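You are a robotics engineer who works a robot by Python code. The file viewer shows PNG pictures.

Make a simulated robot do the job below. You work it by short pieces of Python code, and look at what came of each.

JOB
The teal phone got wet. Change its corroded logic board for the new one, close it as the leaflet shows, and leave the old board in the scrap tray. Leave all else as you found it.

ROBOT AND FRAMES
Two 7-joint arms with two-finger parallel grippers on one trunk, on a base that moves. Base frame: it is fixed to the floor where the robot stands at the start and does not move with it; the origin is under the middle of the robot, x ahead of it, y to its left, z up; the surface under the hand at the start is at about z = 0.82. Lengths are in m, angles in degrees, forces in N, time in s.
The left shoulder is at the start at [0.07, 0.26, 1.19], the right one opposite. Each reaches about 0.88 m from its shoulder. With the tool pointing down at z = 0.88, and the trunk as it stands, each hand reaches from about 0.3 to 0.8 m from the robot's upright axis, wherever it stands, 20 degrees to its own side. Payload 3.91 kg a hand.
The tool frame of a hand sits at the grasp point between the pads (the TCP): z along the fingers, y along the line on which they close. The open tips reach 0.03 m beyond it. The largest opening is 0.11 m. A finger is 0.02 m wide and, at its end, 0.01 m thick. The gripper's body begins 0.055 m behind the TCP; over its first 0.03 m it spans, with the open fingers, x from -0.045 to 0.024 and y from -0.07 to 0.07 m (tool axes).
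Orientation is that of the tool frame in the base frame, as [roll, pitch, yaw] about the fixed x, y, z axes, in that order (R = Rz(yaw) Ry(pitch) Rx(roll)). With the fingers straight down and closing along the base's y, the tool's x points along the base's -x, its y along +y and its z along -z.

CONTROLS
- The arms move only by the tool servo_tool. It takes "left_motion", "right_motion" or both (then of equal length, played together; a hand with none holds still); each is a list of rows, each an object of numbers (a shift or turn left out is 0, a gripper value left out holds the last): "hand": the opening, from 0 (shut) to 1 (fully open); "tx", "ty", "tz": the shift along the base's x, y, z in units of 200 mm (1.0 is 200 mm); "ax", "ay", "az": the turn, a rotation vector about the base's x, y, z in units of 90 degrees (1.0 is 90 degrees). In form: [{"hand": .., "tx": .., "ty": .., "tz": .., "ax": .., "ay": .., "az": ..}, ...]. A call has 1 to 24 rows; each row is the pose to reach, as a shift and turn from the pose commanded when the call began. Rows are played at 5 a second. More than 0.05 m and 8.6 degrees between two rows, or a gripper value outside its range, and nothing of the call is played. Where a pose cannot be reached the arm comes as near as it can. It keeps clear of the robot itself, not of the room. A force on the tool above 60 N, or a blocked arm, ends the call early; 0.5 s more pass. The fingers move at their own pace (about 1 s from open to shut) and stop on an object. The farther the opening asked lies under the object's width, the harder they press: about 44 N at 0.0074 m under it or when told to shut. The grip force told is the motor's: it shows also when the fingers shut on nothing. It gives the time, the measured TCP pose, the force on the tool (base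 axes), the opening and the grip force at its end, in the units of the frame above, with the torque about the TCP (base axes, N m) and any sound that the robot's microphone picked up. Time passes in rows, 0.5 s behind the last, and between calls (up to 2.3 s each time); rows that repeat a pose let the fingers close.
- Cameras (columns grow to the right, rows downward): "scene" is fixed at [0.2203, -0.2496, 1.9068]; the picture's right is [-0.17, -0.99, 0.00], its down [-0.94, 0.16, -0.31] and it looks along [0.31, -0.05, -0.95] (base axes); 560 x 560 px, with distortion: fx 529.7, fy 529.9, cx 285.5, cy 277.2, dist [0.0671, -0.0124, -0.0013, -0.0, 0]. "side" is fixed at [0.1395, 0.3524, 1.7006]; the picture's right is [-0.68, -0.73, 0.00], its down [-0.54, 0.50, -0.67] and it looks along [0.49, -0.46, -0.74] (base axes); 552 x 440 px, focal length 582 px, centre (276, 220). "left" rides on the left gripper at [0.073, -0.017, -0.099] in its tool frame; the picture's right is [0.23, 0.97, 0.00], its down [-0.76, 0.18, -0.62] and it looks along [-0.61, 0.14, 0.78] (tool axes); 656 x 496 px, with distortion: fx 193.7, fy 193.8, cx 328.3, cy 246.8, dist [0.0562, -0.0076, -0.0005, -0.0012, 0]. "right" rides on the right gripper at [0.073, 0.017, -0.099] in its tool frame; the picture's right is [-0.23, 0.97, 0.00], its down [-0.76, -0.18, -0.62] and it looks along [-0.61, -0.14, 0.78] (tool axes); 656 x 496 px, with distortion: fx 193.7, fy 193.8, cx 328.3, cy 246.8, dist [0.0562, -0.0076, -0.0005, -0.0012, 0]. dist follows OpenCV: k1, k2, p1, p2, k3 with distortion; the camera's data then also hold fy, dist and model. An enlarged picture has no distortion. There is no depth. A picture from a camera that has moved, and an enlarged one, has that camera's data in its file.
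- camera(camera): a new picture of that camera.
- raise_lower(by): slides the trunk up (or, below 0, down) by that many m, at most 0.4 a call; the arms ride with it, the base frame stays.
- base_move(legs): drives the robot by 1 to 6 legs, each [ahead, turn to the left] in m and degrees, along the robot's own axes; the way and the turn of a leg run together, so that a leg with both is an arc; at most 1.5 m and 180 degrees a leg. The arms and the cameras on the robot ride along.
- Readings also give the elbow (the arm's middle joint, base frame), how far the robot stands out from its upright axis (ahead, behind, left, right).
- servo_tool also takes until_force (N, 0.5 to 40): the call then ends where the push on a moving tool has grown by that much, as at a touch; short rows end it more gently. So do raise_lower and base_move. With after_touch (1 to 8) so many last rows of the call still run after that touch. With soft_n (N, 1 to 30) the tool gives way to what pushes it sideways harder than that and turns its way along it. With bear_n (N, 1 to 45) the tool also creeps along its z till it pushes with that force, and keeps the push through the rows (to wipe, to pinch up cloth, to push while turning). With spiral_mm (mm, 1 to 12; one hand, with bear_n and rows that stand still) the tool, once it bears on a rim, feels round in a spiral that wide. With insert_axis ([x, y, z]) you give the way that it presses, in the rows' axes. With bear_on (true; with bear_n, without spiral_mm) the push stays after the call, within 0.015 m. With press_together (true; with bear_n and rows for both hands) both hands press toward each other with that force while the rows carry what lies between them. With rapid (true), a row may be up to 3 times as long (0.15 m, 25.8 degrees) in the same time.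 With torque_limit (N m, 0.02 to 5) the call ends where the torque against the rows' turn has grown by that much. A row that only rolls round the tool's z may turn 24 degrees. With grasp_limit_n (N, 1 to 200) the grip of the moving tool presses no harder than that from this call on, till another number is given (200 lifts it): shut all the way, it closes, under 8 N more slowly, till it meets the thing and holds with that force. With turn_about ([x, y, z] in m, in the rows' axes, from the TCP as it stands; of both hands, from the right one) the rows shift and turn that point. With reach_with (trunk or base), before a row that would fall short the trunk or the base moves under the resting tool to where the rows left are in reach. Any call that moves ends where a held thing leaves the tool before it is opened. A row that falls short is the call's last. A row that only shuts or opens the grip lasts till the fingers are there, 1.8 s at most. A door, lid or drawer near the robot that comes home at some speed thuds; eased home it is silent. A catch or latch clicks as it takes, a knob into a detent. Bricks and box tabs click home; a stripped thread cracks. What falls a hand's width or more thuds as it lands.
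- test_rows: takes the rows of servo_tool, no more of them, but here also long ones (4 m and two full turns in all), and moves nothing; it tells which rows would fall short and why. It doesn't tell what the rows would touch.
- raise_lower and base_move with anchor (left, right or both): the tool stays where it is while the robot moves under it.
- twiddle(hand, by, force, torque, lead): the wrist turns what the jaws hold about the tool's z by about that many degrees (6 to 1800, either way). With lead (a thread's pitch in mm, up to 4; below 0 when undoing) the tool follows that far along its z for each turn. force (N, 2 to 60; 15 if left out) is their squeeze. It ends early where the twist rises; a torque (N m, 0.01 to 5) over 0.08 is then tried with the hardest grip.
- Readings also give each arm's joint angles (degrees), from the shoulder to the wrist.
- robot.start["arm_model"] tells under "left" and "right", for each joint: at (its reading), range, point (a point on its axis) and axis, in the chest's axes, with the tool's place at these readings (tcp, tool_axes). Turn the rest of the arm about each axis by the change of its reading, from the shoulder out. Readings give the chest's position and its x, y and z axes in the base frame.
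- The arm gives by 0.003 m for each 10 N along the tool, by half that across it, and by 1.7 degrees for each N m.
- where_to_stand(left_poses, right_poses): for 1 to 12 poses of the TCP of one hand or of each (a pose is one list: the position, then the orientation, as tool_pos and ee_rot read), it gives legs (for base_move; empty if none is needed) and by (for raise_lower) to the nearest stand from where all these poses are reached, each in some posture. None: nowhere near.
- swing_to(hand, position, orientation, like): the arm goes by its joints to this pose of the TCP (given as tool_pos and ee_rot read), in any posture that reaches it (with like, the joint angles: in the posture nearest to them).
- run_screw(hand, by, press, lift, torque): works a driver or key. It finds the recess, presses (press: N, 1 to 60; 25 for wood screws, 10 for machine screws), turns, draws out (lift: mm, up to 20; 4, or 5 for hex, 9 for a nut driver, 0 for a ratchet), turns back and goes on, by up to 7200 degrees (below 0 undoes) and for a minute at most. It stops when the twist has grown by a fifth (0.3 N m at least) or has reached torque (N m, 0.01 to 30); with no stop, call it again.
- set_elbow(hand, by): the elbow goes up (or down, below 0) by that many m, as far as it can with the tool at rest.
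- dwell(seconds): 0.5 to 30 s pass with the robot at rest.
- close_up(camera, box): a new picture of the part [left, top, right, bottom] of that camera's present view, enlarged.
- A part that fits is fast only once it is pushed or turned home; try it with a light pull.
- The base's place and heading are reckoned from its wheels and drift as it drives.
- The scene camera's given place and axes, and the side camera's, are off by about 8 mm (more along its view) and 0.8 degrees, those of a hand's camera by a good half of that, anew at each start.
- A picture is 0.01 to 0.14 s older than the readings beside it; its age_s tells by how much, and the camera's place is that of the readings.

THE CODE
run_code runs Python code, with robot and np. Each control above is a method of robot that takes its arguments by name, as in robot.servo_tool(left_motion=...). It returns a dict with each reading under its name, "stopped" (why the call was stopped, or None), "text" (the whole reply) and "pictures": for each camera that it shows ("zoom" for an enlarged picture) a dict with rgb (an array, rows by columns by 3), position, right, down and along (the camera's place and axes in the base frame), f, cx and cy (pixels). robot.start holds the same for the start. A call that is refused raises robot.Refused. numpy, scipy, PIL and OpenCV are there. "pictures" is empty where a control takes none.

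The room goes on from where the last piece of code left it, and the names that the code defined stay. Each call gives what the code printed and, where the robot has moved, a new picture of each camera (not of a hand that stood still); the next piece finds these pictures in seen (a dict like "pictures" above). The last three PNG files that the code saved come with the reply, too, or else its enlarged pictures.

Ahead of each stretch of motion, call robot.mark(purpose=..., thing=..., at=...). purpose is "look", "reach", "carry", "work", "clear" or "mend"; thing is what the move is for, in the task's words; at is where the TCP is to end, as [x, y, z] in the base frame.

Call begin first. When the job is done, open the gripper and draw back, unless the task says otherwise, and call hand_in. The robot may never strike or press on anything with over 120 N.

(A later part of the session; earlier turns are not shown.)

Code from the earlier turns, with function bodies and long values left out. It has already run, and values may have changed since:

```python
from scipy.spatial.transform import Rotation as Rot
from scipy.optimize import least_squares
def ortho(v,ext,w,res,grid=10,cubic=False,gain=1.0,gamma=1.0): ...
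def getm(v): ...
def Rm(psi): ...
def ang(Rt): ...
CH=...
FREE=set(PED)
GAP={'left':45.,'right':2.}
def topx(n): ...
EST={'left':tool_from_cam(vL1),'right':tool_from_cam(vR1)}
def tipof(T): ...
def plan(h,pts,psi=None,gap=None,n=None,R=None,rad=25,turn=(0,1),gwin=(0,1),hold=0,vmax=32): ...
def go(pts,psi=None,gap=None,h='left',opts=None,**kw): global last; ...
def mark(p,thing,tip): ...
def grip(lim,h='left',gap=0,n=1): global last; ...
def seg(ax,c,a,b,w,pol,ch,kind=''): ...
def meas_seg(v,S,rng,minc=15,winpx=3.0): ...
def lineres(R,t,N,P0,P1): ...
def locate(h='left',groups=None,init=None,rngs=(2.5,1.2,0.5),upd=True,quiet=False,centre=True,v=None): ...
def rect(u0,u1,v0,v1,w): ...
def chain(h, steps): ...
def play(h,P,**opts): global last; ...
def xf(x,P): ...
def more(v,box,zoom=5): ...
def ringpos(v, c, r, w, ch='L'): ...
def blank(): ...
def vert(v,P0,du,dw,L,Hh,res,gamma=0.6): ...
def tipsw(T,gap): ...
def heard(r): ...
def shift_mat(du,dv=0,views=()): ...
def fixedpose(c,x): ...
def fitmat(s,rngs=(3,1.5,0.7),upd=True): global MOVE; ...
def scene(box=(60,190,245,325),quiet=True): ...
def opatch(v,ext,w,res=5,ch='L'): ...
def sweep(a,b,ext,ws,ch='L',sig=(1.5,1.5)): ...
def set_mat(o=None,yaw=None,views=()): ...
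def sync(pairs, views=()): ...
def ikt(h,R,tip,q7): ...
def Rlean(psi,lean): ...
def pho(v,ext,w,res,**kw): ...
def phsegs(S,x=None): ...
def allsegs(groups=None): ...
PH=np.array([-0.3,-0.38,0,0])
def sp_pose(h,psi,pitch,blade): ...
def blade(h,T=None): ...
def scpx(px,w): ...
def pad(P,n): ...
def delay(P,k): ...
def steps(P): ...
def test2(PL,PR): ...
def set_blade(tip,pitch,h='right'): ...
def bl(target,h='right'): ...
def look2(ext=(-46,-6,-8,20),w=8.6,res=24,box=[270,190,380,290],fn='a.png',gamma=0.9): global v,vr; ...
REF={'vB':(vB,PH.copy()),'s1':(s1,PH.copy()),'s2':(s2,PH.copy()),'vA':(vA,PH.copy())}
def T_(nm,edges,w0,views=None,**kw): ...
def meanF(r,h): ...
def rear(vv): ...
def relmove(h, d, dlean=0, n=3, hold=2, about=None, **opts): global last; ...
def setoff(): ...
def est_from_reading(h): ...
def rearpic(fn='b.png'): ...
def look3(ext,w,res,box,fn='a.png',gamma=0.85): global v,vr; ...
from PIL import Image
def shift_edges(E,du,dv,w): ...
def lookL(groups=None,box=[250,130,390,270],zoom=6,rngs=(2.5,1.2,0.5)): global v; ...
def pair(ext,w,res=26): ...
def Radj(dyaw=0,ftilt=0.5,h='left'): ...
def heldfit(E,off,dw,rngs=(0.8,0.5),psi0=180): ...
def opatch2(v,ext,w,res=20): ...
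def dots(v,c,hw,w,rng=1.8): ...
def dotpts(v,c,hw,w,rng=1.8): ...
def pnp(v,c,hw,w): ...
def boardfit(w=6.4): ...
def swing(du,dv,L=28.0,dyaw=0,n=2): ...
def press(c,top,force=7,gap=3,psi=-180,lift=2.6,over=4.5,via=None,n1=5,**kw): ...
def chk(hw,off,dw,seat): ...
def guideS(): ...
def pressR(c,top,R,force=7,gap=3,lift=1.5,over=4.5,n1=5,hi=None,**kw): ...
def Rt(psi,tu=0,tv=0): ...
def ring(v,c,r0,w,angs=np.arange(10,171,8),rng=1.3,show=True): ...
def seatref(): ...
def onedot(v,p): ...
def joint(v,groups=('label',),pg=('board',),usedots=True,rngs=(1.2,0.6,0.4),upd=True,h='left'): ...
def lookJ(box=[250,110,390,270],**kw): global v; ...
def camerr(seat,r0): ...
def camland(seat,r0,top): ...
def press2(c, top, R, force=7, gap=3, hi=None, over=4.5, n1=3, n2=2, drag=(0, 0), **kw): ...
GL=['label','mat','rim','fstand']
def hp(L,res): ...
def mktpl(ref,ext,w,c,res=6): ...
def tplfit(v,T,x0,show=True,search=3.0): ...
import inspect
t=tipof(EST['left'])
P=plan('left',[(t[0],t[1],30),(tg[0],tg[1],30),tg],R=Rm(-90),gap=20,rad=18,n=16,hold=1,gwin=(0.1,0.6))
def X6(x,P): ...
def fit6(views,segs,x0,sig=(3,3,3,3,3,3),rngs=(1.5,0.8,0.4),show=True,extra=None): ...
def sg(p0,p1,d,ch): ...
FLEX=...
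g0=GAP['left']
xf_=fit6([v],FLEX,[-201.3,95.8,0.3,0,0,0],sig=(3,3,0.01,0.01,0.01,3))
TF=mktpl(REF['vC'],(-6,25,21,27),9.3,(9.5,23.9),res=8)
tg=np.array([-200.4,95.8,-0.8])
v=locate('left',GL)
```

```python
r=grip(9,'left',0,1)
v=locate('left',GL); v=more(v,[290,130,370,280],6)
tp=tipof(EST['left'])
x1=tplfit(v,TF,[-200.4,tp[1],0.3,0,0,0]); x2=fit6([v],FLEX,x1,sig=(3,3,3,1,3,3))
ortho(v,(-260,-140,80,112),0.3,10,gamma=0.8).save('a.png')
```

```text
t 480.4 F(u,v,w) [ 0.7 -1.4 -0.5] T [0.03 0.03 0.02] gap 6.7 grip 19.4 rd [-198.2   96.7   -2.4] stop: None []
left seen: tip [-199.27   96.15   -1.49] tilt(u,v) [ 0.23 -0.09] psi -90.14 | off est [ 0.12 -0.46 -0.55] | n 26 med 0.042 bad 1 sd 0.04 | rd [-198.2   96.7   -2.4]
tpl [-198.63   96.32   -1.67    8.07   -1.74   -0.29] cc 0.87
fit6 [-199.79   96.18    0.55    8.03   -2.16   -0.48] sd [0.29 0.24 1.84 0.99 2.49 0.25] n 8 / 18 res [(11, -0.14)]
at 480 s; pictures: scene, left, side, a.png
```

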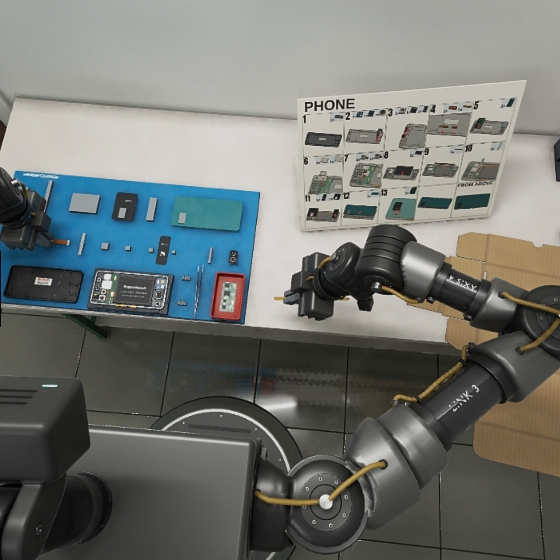

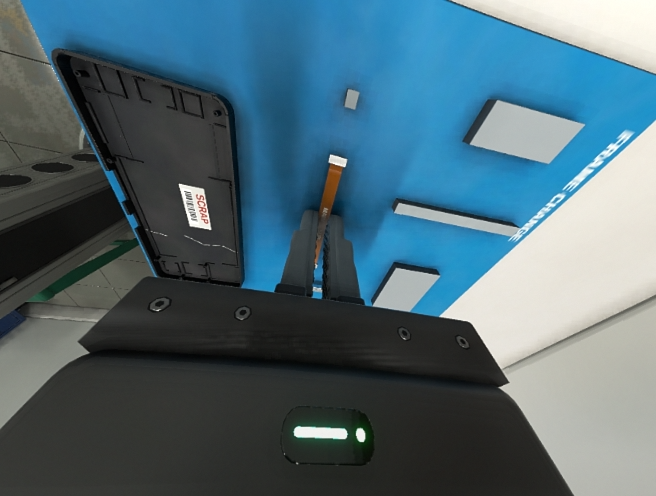

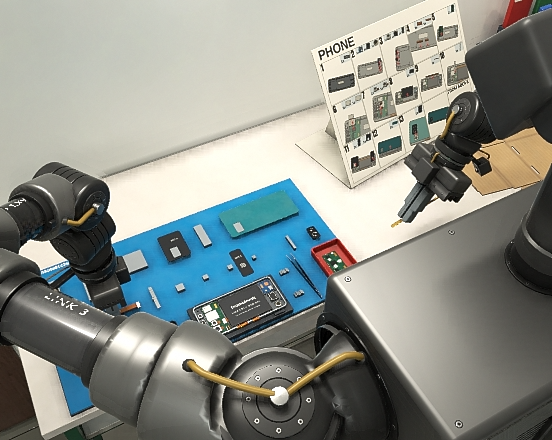

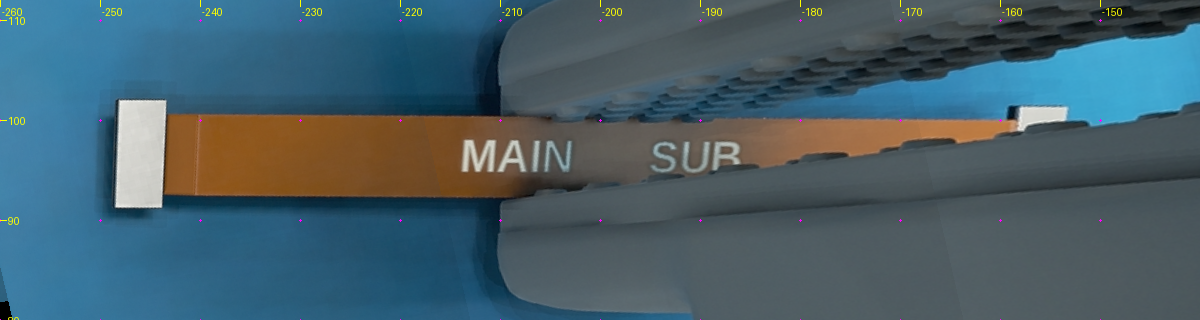

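```python
r=robot.camera(camera='left'); print([k for k in r.keys()][:40]); print(r['text'][:600])
v=locate('left',GL); v=more(v,[290,130,370,280],6)
g0=GAP['left']; GAP['left']=80
FLEXH=[sg((a,s*4,0),(a+8,s*4,0),(0,-s,0),'O') for a in (-38,-29,-20) for s in (1,-1)]+FLEX[10:14]+[sg((33,4,0),(39,4,0),(0,-1,0),'O'),sg((43.7,5.5,-1.94),(47.3,5.5,-1.94),(0,-1,0),'L'),sg((48,4.3,-1.94),(48,5.1,-1.94),(-1,0,0),'L')]
x2=fit6([v],FLEXH,[-200.1,96.3,0.8,4,0,-0.3],sig=(1,3,1,10,2,3)); GAP['left']=g0
TF2=mktpl(REF['vC'],(-6,18.5,22,27),9.3,(9.5,23.9),res=8); x1=tplfit(v,TF2,x2)
ortho(v,(-255,-225,85,108),-1,30,gamma=0.8,cubic=True,grid=5).save('a.png')
```

```text
['stopped', 'text', 'taken', 'pictures']
taken
left seen: tip [-199.27   96.13   -1.48] tilt(u,v) [ 0.24 -0.1 ] psi -90.14 | off est [ 0.   -0.02  0.  ] | n 26 med 0.048 bad 1 sd 0.04 | rd [-198.2   96.7   -2.4]
fit6 [-200.13   96.16    0.59    4.72   -0.03   -0.43] sd [0.25 0.07 0.58 1.89 0.4  0.06] n 13 / 13 res [(6, 0.14), (7, -0.14), (9, -0.18)]
tpl [-199.37   96.15   -0.43    7.78   -0.98   -0.46] cc 0.95
at 480 s; pictures: a.png
```

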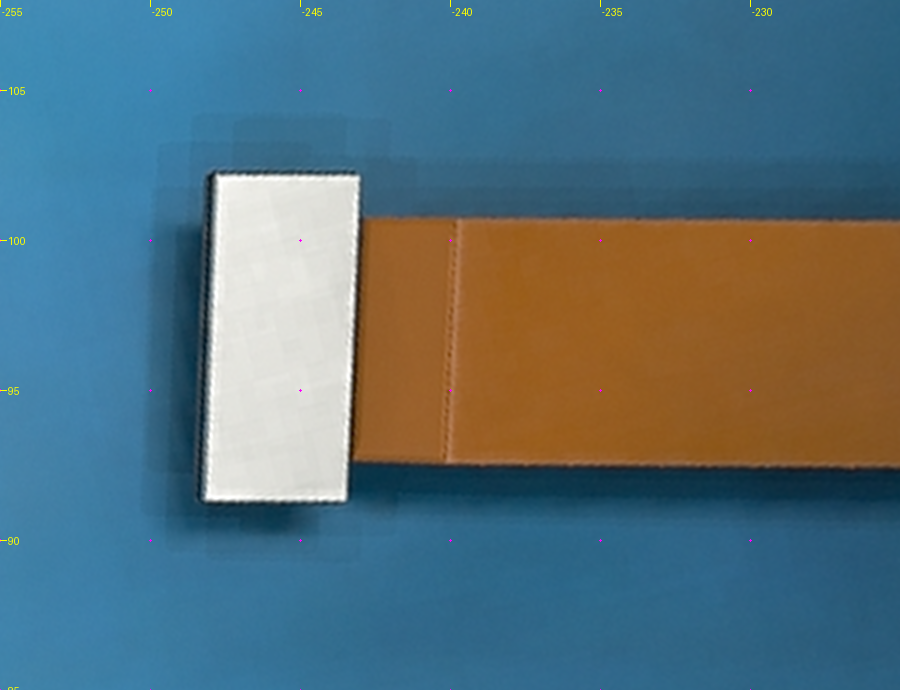

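```python
t=tipof(EST['left']); offF=np.array([-200.05,96.16,0.55])-t; print(offF)
sf=xf(PH[:3],(9.5,23.9,9.3)); tg=np.array([sf[0]-offF[0],sf[1]-offF[1],15.5])
mark('carry','flex cable',[tg[0],tg[1],11.5])
P=plan('left',[(t[0],t[1],30),(tg[0],tg[1],30),tg],R=Radj(PH[2]+0.44,0.5),rad=20,n=17,hold=1); print(steps(P))
r=play('left',P); FREE|={'b','vol'}
v=lookJ()
def fitflex(v,x0=None):
    tp=tipof(EST['left']); g0=GAP['left']; GAP['left']=80
    x=fit6([v],FLEXH,x0 if x0 is not None else np.r_[tp+offF,6,0,PH[2]],sig=(1,3,0.5,10,2,3)); GAP['left']=g0
    print('err',np.round(x[:2]-xf(PH[:3],(9.5,23.9,9.3))[:2],2),round(x[5]-PH[2],2)); return x
x2=fitflex(v); tplfit(v,TF2,x2)
ortho(v,(-50,70,5,42),x2[2],10,gamma=0.7).save('a.png')
```

```text
[-0.7813  0.0278  2.0317]
(18, np.float64(21.4), np.float64(0.06))
t 484.1 F(u,v,w) [-0.4  0.5  0.6] T [-0.02 -0.02 -0.03] gap 6.7 grip 19.3 rd [11.6 24.6 16. ] stop: None []
joint: tip [10.94 24.79 16.01] tilt(u,v) [-0.31 -0.18] psi -89.56 PH [0.17 0.19 0.19] n 26 25 8 med 0.43 sd [0.05 0.04 0.05]
fit6 [10.14 24.83 17.89  5.37 -0.14  0.32] sd [0.2  0.05 0.4  1.86 0.33 0.05] n 13 / 13 res [(6, 0.14), (7, -0.14), (9, -0.17)]
err [0.55 0.71] 0.13
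tpl [10.75 24.8  17.19  7.25 -0.76  0.36] cc 0.97
at 484 s; pictures: scene, left, side, a.png
```

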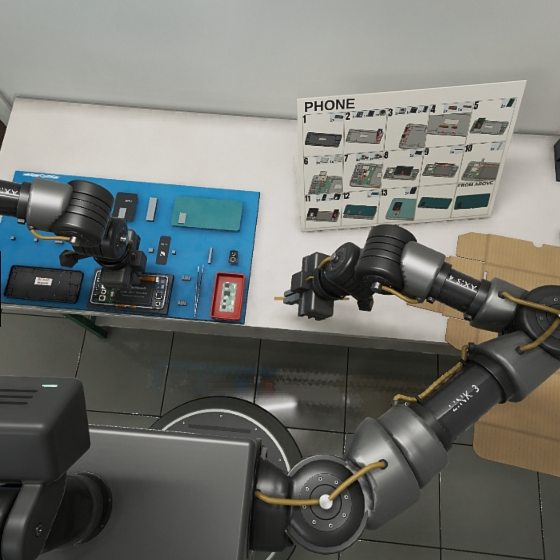

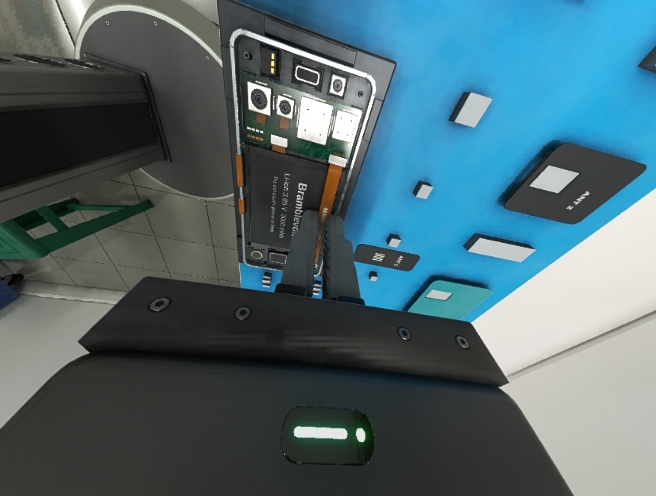

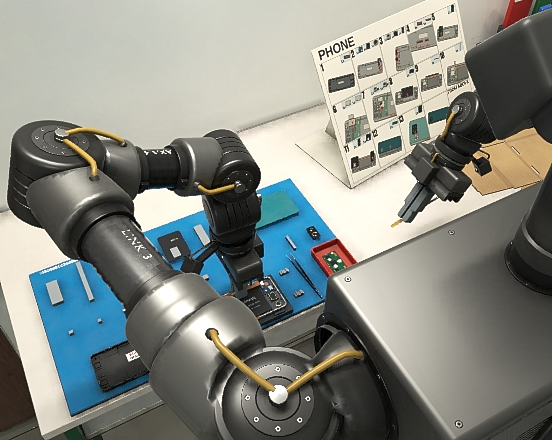

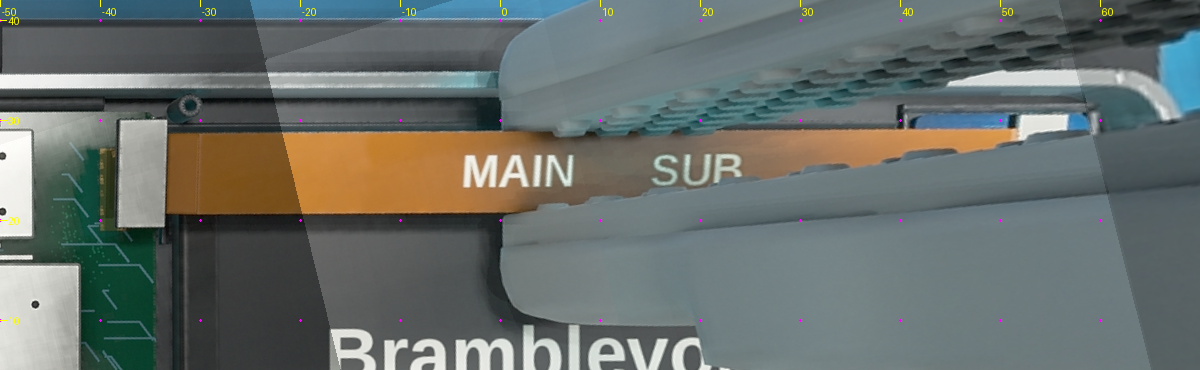

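```python
tp=tipof(EST['left']); tg=np.array([tp[0]-0.6,tp[1]-0.7,11.5])
r=go([(tg[0],tg[1],13.5),tg],R=Radj(-0.1,0.5),rad=1,n=4,hold=2)
v=lookJ(); x2=fitflex(v)
```

```text
t 485.4 F(u,v,w) [-0.3 -0.4  0.3] T [-0.03  0.02 -0.03] gap 6.7 grip 18.7 rd [ 9.6 24.7 11. ] stop: None []
joint: tip [ 9.28 23.81 12.02] tilt(u,v) [ 0.25 -0.15] psi -89.13 PH [0.15 0.17 0.18] n 26 24 8 med 0.53 sd [0.05 0.04 0.05]
fit6 [ 8.45 23.83 14.01  5.29 -0.07  0.77] sd [0.2  0.06 0.4  1.87 0.33 0.05] n 13 / 13 res [(6, 0.13), (7, -0.14), (9, -0.17)]
err [-1.13 -0.27] 0.59
at 485 s; pictures: scene, left, side, 3927_zoom.png, 3928_zoom.png, 3929_zoom.png
```

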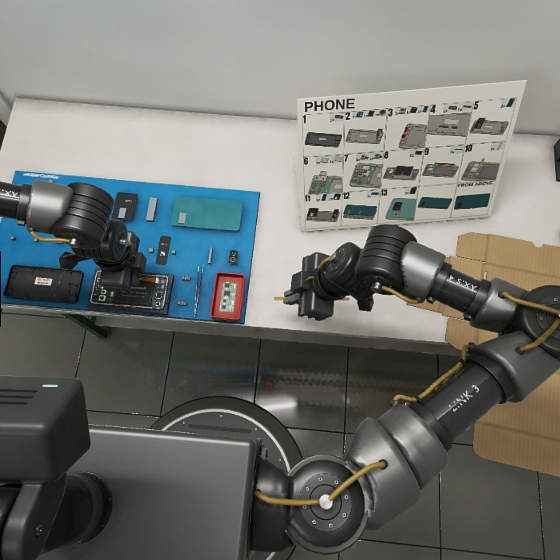

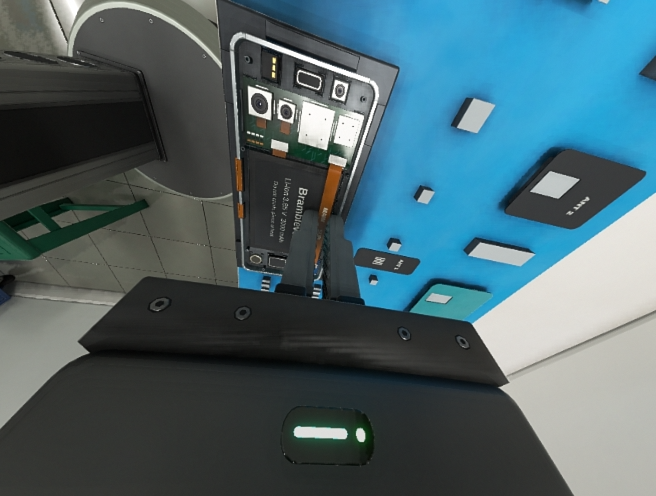

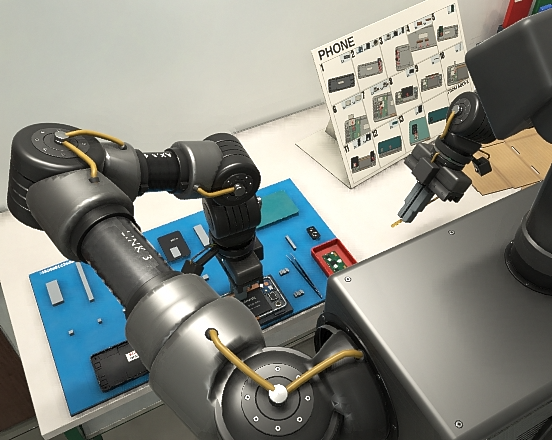

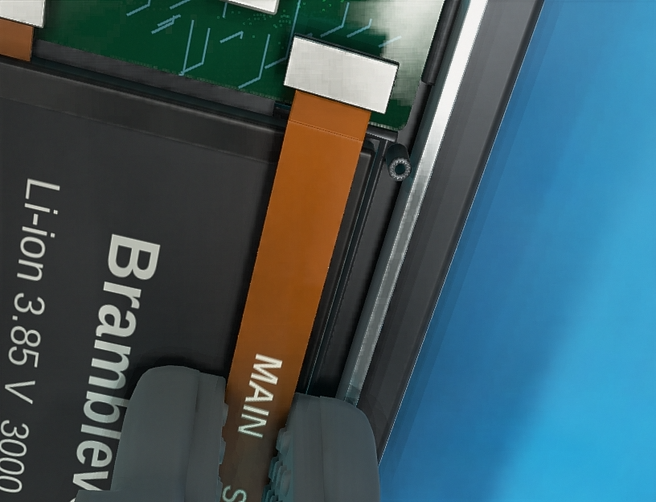

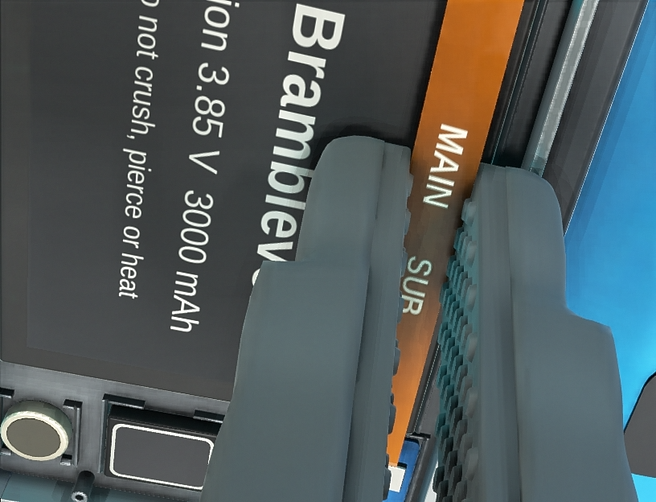

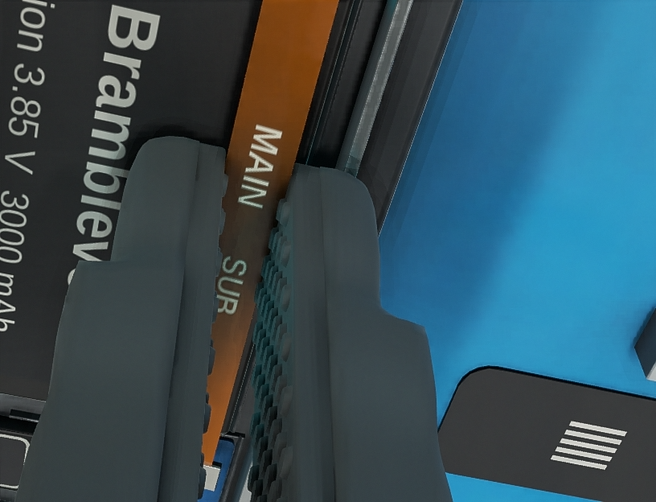

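```python
tp=tipof(EST['left']); tg=np.array([tp[0]+0.9,tp[1]+0.2,11.5])
r=go([tg],R=Radj(-0.45,0.0),n=2,hold=1)
v=lookJ(); x2=fitflex(v)
ortho(v,(-50,70,5,42),x2[2],10,gamma=0.7).save('a.png')
```

```text
t 486.1 F(u,v,w) [-0.5 -0.1  0.9] T [-0.01  0.03  0.02] gap 6.7 grip 19.0 rd [11.4 25.2 11.4] stop: None []
joint: tip [10.2  24.12 11.06] tilt(u,v) [ 0.22 -0.11] psi -89.59 PH [0.17 0.18 0.17] n 26 25 8 med 0.51 sd [0.05 0.04 0.05]
fit6 [ 9.37 24.15 13.05  5.13 -0.06  0.32] sd [0.2  0.06 0.4  1.87 0.33 0.05] n 13 / 13 res [(6, 0.14), (7, -0.14), (9, -0.17)]
err [-0.23  0.04] 0.15
at 486 s; pictures: scene, side, a.png
```

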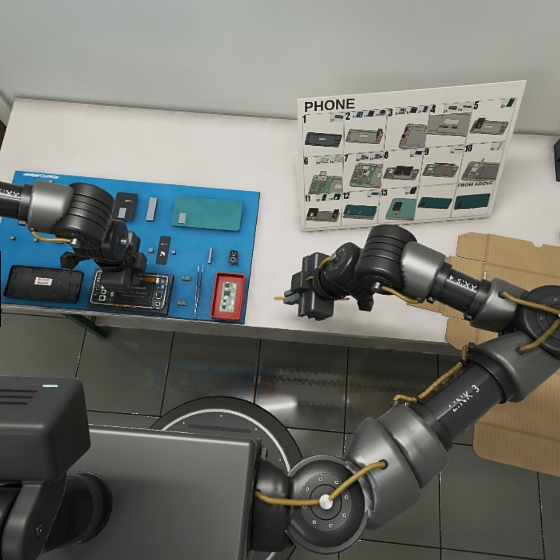

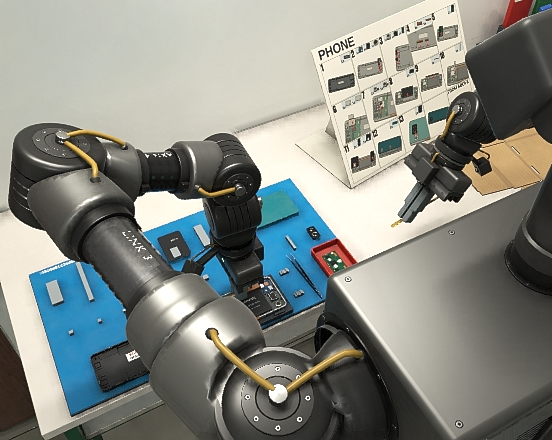

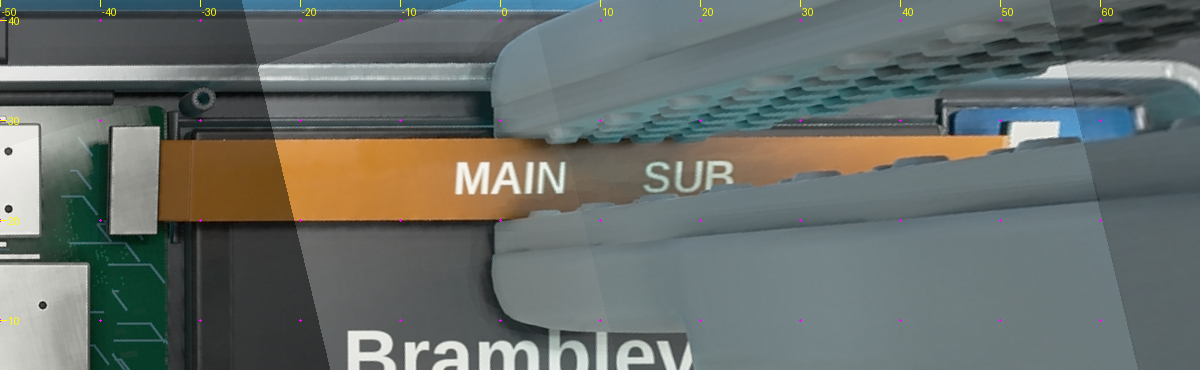

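```python
mark('clear','flex cable',tipof(EST['left']))
r=grip(9,'left',gap=12); print(heard(r))
v=lookJ(); x2=fitflex(v,np.r_[xf(PH[:3],(9.5,23.9,9.3)),0,0,PH[2]]); tplfit(v,TF2,x2)
ortho(v,(-50,70,5,42),9.3,10,gamma=0.7).save('a.png')
```

```text
t 486.7 F(u,v,w) [-0.6 -0.4  0.1] T [ 0.01 -0.03  0.01] gap 11.9 grip 0.1 rd [11.6 25.4 11.4] stop: None []
[]
joint: tip [10.37 24.25 11.01] tilt(u,v) [ 0.24 -0.07] psi -89.59 PH [ 0.07  0.44 -0.  ] n 24 23 8 med 0.54 sd [0.05 0.04 0.06]
fit6 [ 9.19 24.33  9.08 -2.67 -0.08  0.35] sd [0.22 0.06 0.48 1.55 0.35 0.07] n 13 / 13 res [(6, 0.14), (7, -0.16), (9, -0.19)]
err [-0.38 -0.01] 0.35
tpl [ 9.51 24.27  8.55 -0.34 -0.5   0.32] cc 0.97
at 487 s; pictures: scene, left, side, a.png
```

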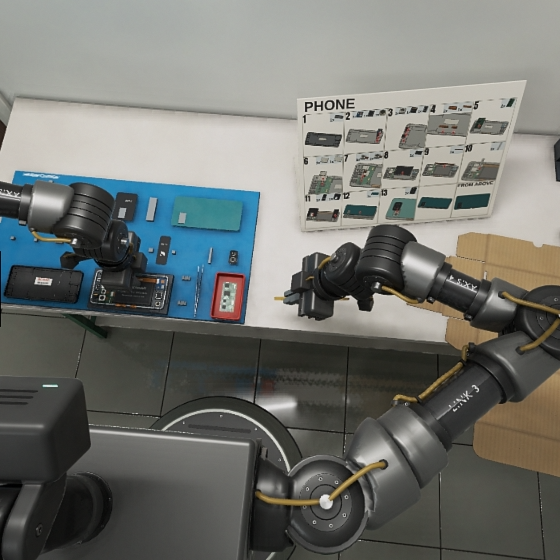

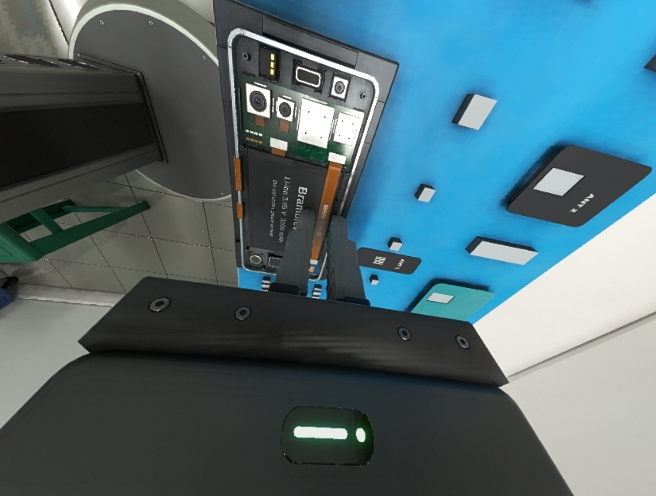

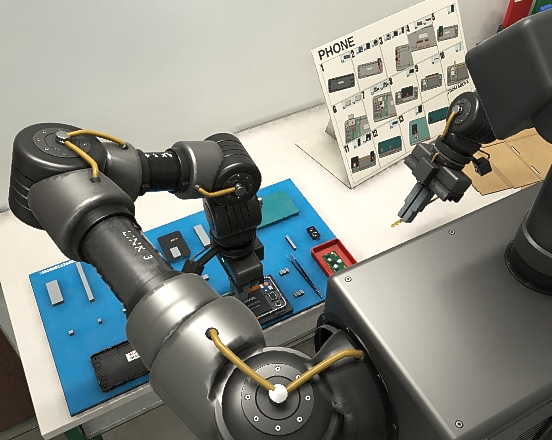

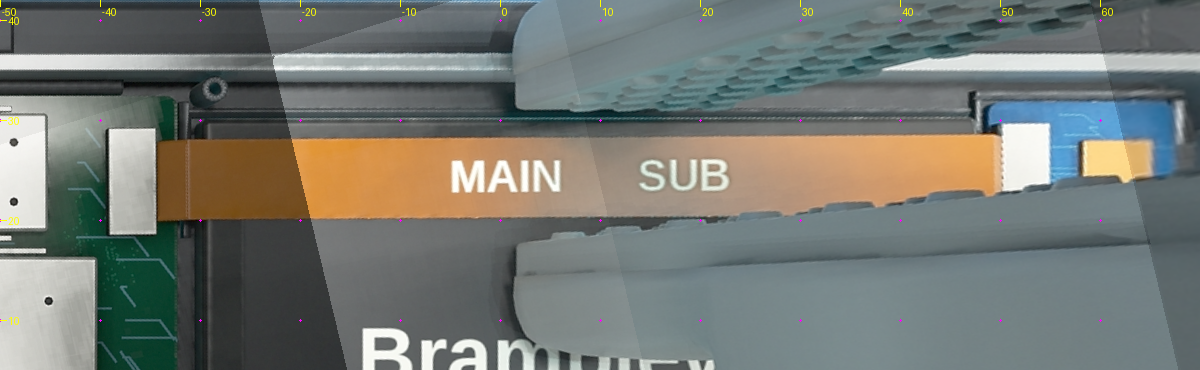

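```python
mark('work','flex cable',[9.6,20.5,9.3])
r=press2((9.6,20.3),9.3,Rt(-90,-1.5,0),force=6,gap=3,hi=13,n1=1,n2=2)
v=lookJ(); x2=fitflex(v,np.r_[xf(PH[:3],(9.5,23.9,9.3)),0,0,PH[2]])
ortho(v,(-50,70,5,42),9.3,10,gamma=0.7).save('a.png')
```

```text
t 489.0 F(u,v,w) [-0.7 -0.2  0.3] T [ 0.02 -0.01 -0.03] gap 2.0 grip 0.0 rd [11.1 19.9 10.5] stop: stopped in row 8 (left hand): the force on the tool changed by as much as was asked; the commanded pose now lies on the row's line, as far along as the tool got ['heard: snap', "stopped in row 8 (left hand): the force on the tool changed by as much as was asked; the commanded pose now lies on the row's line, as far along as the tool got"]
['heard: snap']
joint: tip [ 9.69 19.68  9.94] tilt(u,v) [-1.65  0.27] psi -90.02 PH [ 0.04  0.42 -0.04] n 26 24 8 med 0.56 sd [0.05 0.04 0.05]
fit6 [ 9.87 24.43  9.24  0.43 -2.02  0.21] sd [0.3  0.11 0.49 3.6  1.93 0.24] n 10 / 13 res [(6, 0.14), (7, -0.14)]
err [0.32 0.12] 0.25
at 489 s; pictures: scene, left, side, a.png
```

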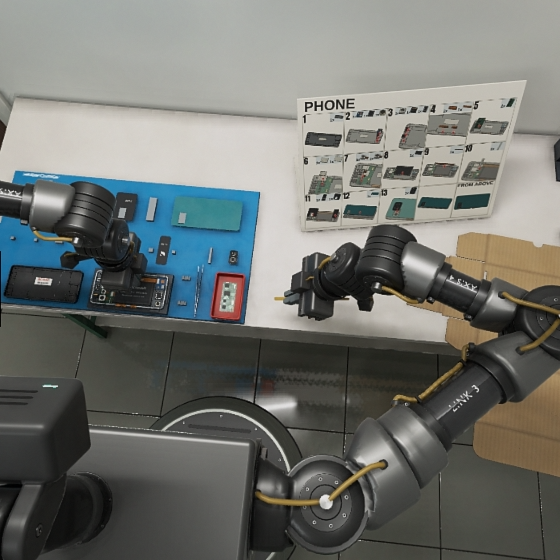

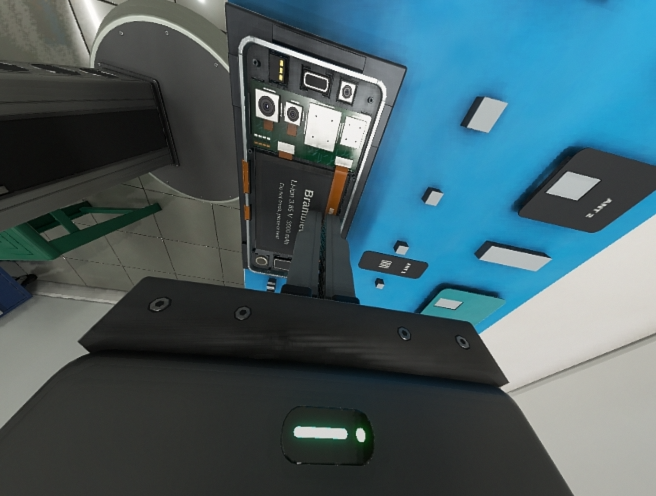

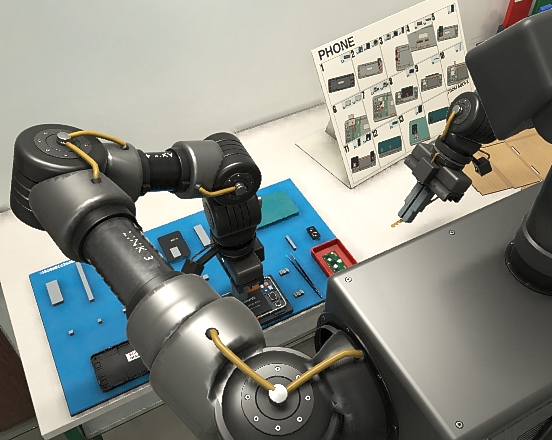

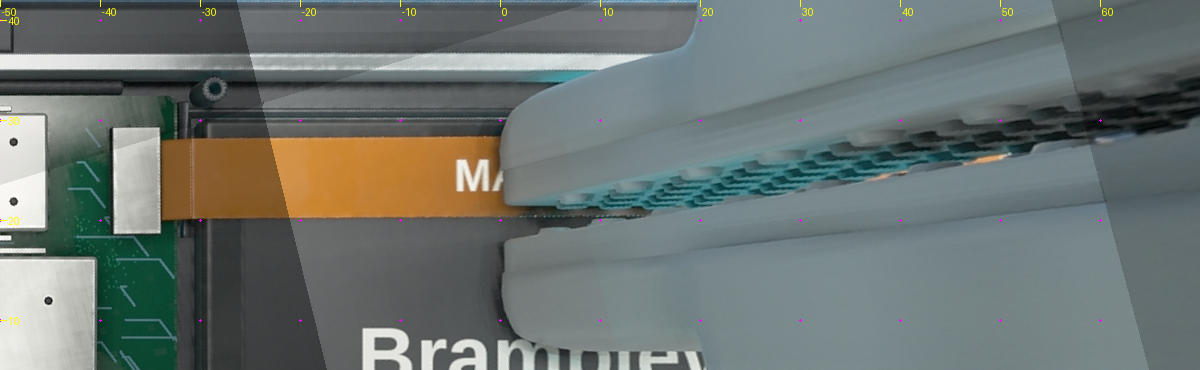

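```python
t=tipof(EST['left']); tg=np.array([-124.4,96.35,5.5])
mark('reach','metal bracket',[-124.4,96.35,-0.6])
P=chain('left',[dict(pts=[(t[0],t[1],28),(tg[0],tg[1],28),tg],R=Rm(-90),gap=58,rad=16,n=14,hold=1,gwin=(0.12,0.7))]); print(steps(P))
r=play('left',P)
v=locate('left',GL); v=more(v,[270,170,380,250],6)
a=ortho(v,(-145,-105,62,130),0.6,12,gamma=0.9,grid=5)
vB,pB=REF['vB']; b=ortho(vB,(-56.4,-16.4,-28.3,39.7),8.55,12,gamma=1.5,grid=5)
I=Image.new('RGB',(a.width+b.width,a.height)); I.paste(a,(0,0)); I.paste(b,(a.width,0)); I.save('a.png')
```

```text
(15, np.float64(18.7), np.float64(0.17))
t 492.1 F(u,v,w) [0.3 1.6 0. ] T [0.02 0.01 0.02] gap 58.0 grip 0.0 rd [-123.7   97.2    5. ] stop: None []
left seen: tip [-123.92   97.06    5.2 ] tilt(u,v) [ 0.1  -0.15] psi -90.25 | off est [ 0.48  0.71 -0.3 ] | n 44 med 0.051 bad 4 sd 0.02 | rd [-123.7   97.2    5. ]
at 492 s; pictures: scene, left, side, a.png
```

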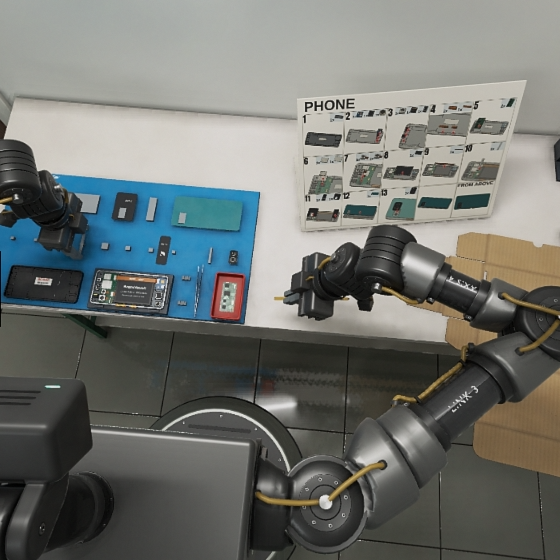

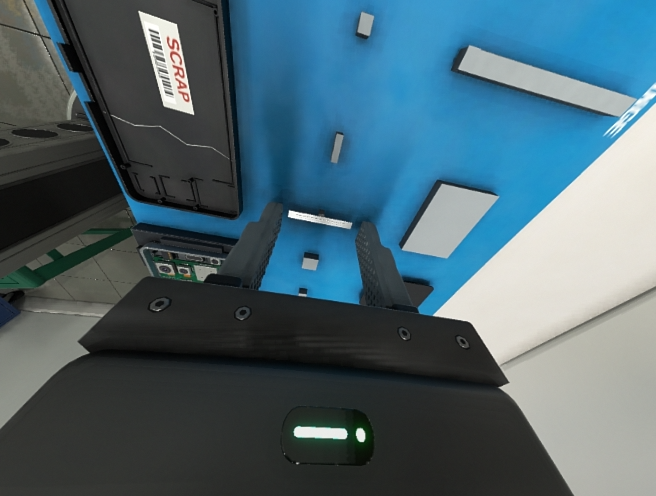

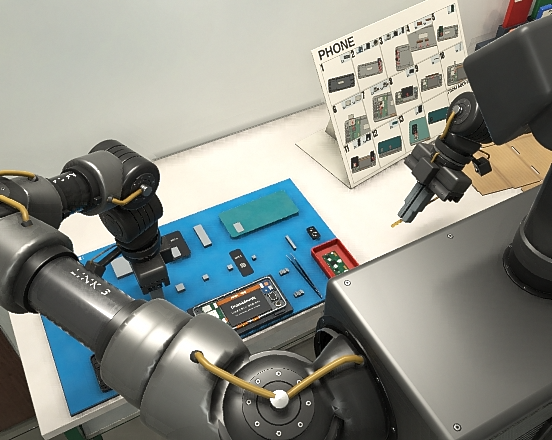

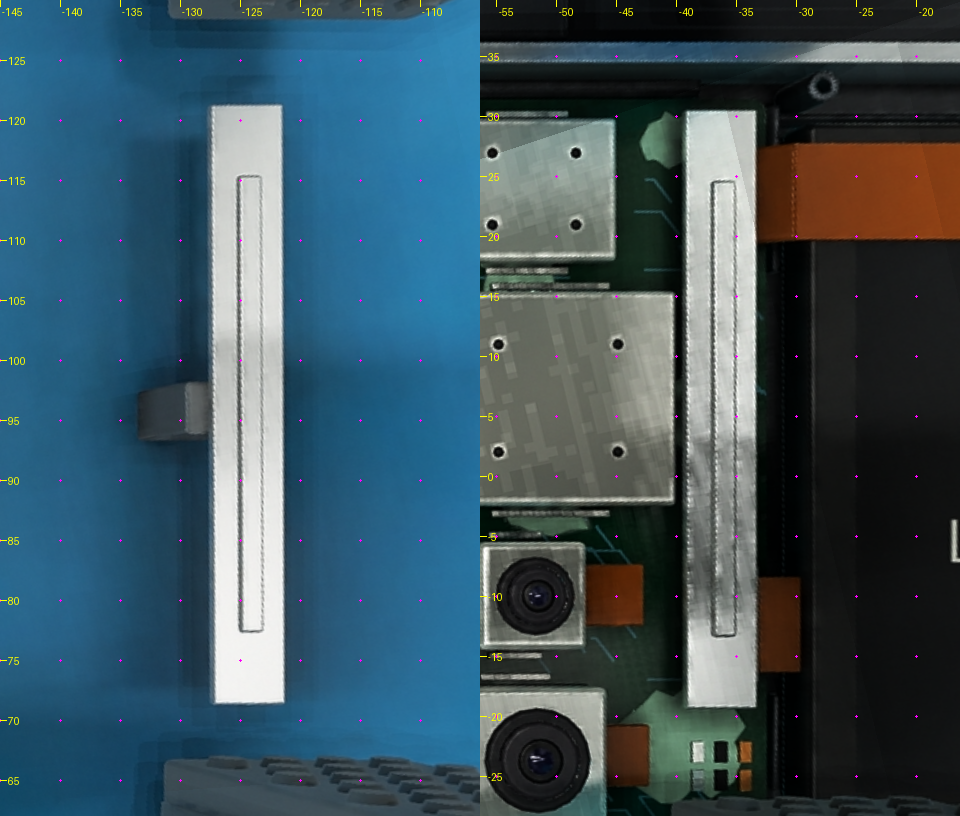

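```python
BRK=[sg((-2,s*24.9,0),(2,s*24.9,0),(0,-s,0),'L') for s in (1,-1)]+[sg((s*2.9,a,0),(s*2.9,a+8,0),(-s,0,0),'L') for s in (1,-1) for a in (-23,-12,4,15)]
g0=GAP['left']; GAP['left']=100
c=xf(np.array(pB[:3]),(-36.6,6.0,8.55)); print(c); fit6([vB],BRK,np.r_[c,0,0,pB[2]],sig=(3,3,0.01,0.01,0.01,3))
xk=fit6([v],BRK,[-124.4,96.35,0.6,0,0,0],sig=(3,3,0.01,0.01,0.01,3)); GAP['left']=g0
tg=np.array([xk[0],xk[1],-0.6])
r=go([(tg[0],tg[1],2.5),tg],R=Radj(0.3,0.5),gap=54,rad=2,n=4,hold=1)
v=locate('left',GL)
```

```text
[-36.3431   5.6121   8.55  ]
fit6 [-36.28   5.63   8.55  -0.    -0.     0.13] sd [0.03 0.05 0.01 0.01 0.01 0.1 ] n 10 / 10 res []
fit6 [-124.31   96.31    0.6     0.      0.      0.3 ] sd [0.03 0.04 0.01 0.01 0.01 0.11] n 10 / 10 res []
t 493.4 F(u,v,w) [0.1 0.3 1.1] T [ 0.   -0.01  0.02] gap 55.0 grip 0.1 rd [-123.5   97.    -1.2] stop: None []
left seen: tip [-124.96   96.04   -1.31] tilt(u,v) [ 0.08 -0.11] psi -89.70 | off est [-0.65 -0.27 -0.71] | n 41 med 0.050 bad 3 sd 0.03 | rd [-123.5   97.    -1.2]
at 493 s; pictures: scene, left, side, 3998_zoom.png, 3999_zoom.png, 4000_zoom.png
```

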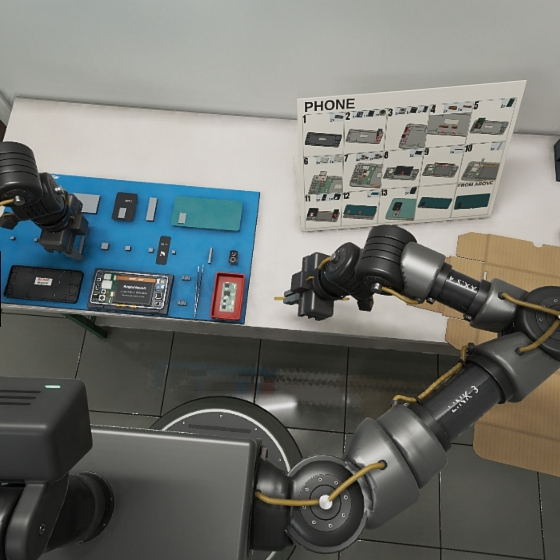

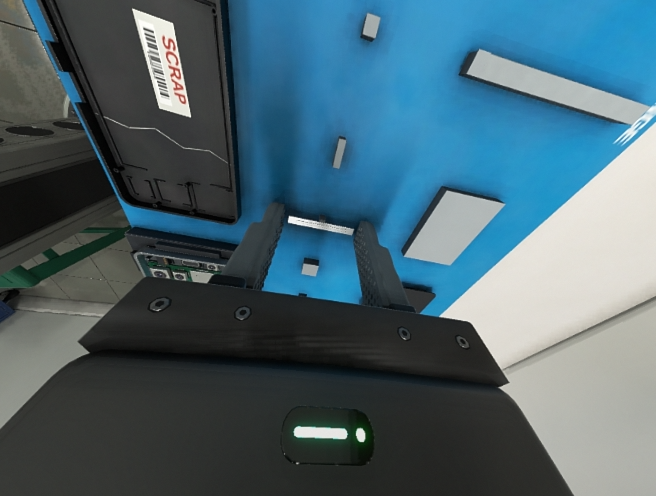

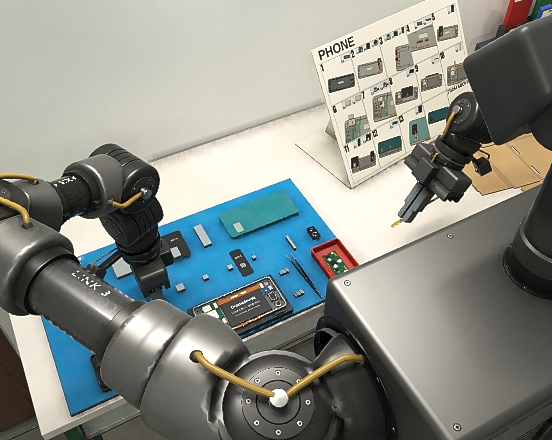

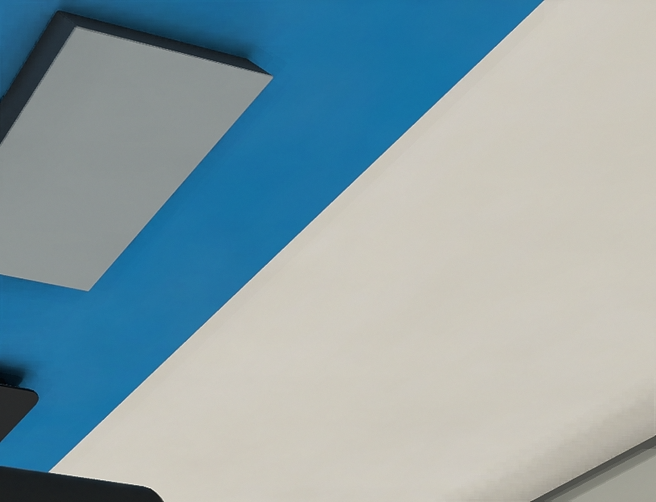

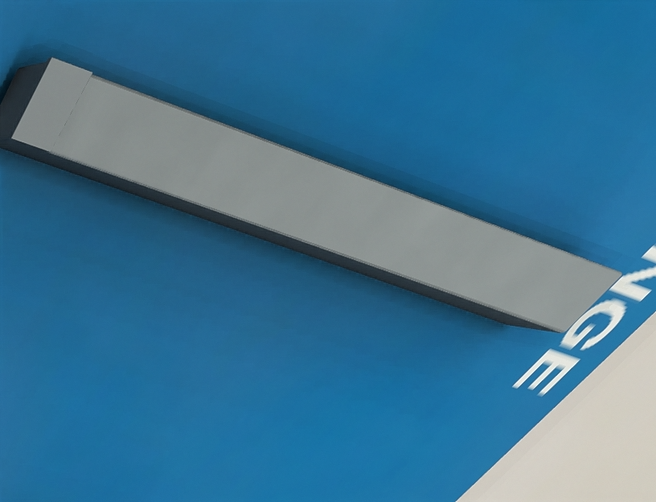

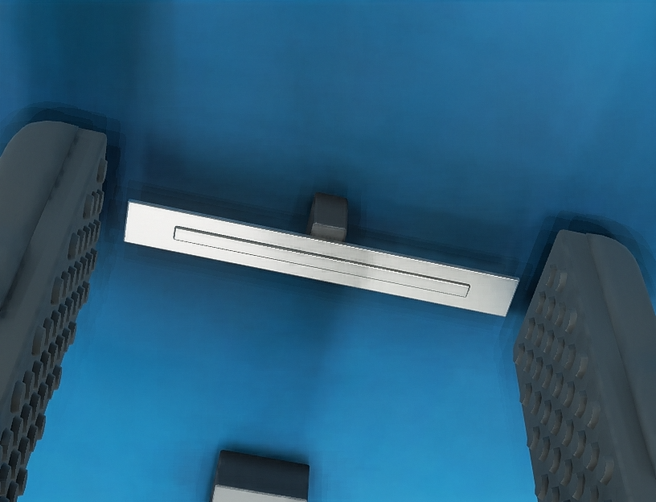

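```python
tp=tipof(EST['left']); tg=np.array([tp[0]+0.4,tp[1]+0.2,-0.4])
rows,T=plan('left',[tg],R=EST['left'][0],n=2,hold=1)
rows.append(dict(rows[-1],hand=0.0))
r=play('left',(rows,T),grasp_limit_n=9)
v=locate('left',GL); v=more(v,[270,190,380,250],6)
def fitbrk(v,x0,sig=(3,3,2,3,3,3)):
    g0=GAP['left']; GAP['left']=100; x=fit6([v],BRK,x0,sig=sig); GAP['left']=g0; return x
xk=fitbrk(v,[-124.3,96.3,0.6,0,0,0.3])
ortho(v,(-145,-105,62,130),0.6,12,gamma=0.9,grid=5).save('a.png')
```

```text
t 494.9 F(u,v,w) [-0.6  0.3 -0.1] T [0.   0.02 0.  ] gap 49.3 grip 11.9 rd [-124.6   98.    -1.7] stop: None []
left seen: tip [-124.74   96.52   -0.64] tilt(u,v) [ 0.06 -0.16] psi -89.69 | off est [-0.18  0.28 -0.24] | n 42 med 0.054 bad 4 sd 0.04 | rd [-124.6   98.    -1.7]
fit6 [-124.05   96.58    0.33    1.     -0.36    0.52] sd [0.29 0.16 0.46 2.23 0.86 1.39] n 10 / 10 res []
at 495 s; pictures: scene, left, side, a.png
```

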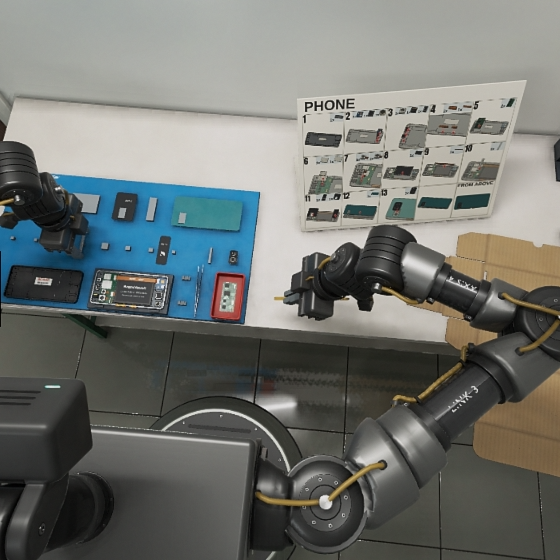

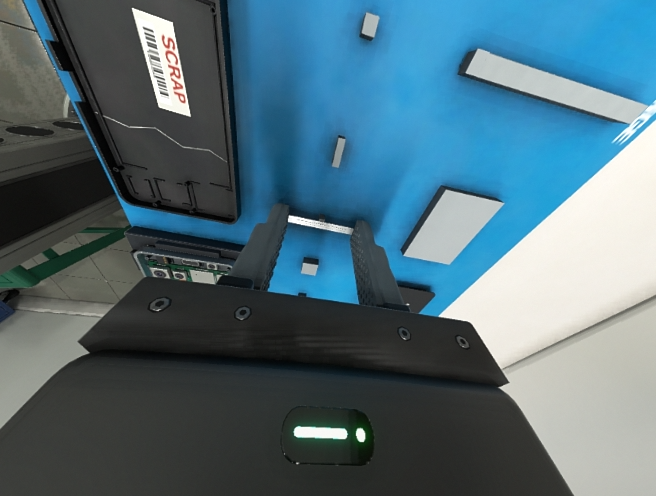

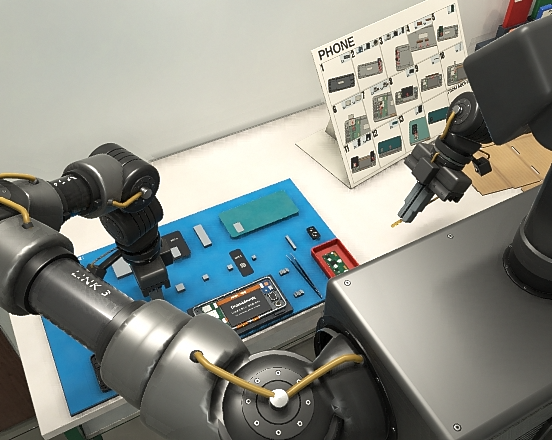

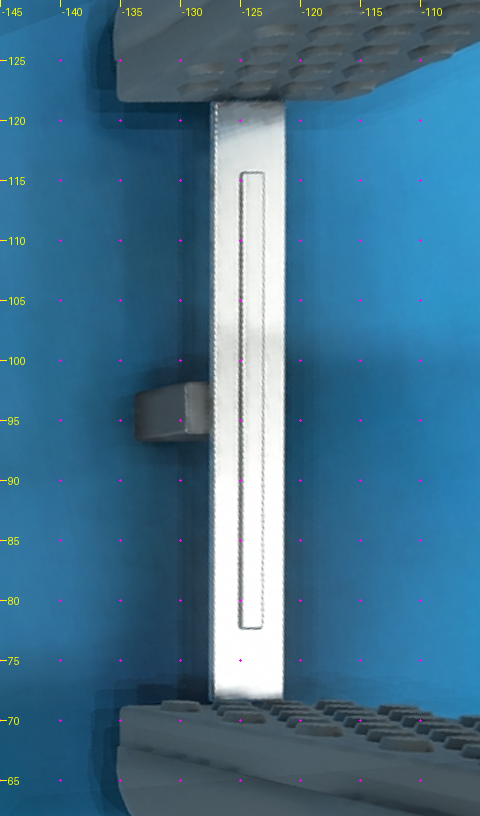

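```python
xk=fitbrk(v,[-124.3,96.3,0.6,0,0,0.3],sig=(3,3,0.05,0.1,1,3)); t=tipof(EST['left']); offK=xk[:3]-t; yawK=xk[5]-(ang(EST['left'][0])[2]+90); print(offK,yawK)
sk=xf(PH[:3],(-36.55,6.0,8.55)); tg=np.array([sk[0]-offK[0],sk[1]-offK[1],15.0])
mark('carry','metal bracket',[tg[0],tg[1],11.5])
P=plan('left',[(t[0],t[1],28),(tg[0],tg[1],28),tg],R=Radj(PH[2]-xk[5],0.5),rad=16,n=14,hold=1); print(steps(P))
r=play('left',P); FREE|={'pow'}
v=lookJ()
def errbrk(v):
    tp=tipof(EST['left']); x=fitbrk(v,np.r_[tp+offK,0,0,PH[2]],sig=(3,3,0.1,0.2,1,3)); e=np.r_[x[:2]-xf(PH[:3],(-36.55,6.0,8.55))[:2],x[5]-PH[2]]; print('err',np.round(e,2)); return e
e=errbrk(v)
ortho(v,(-70,-10,-35,42),tipof(EST['left'])[2]+offK[2],10,gamma=0.9).save('a.png')
```

```text
fit6 [-124.21   96.64    0.6    -0.     -0.11   -0.11] sd [0.04 0.05 0.05 0.1  0.65 0.12] n 10 / 10 res []
[0.5294 0.1194 1.2379] -0.41312091336914836
(15, np.float64(16.0), np.float64(0.01))
t 498.0 F(u,v,w) [-0.6  0.3 -1.2] T [-0.01  0.01 -0.02] gap 49.3 grip 11.9 rd [-37.9   6.   15.7] stop: None []
joint: tip [-37.62   6.32  15.21] tilt(u,v) [0.04 0.11] psi -89.72 PH [ 0.11  0.29 -0.  ] n 26 18 8 med 0.38 sd [0.05 0.05 0.08]
fit6 [-37.07   6.4   16.44   0.     0.71  -0.17] sd [0.07 0.05 0.09 0.2  0.88 0.18] n 8 / 10 res []
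err [-0.63  0.1  -0.16]
at 498 s; pictures: scene, left, side, a.png
```

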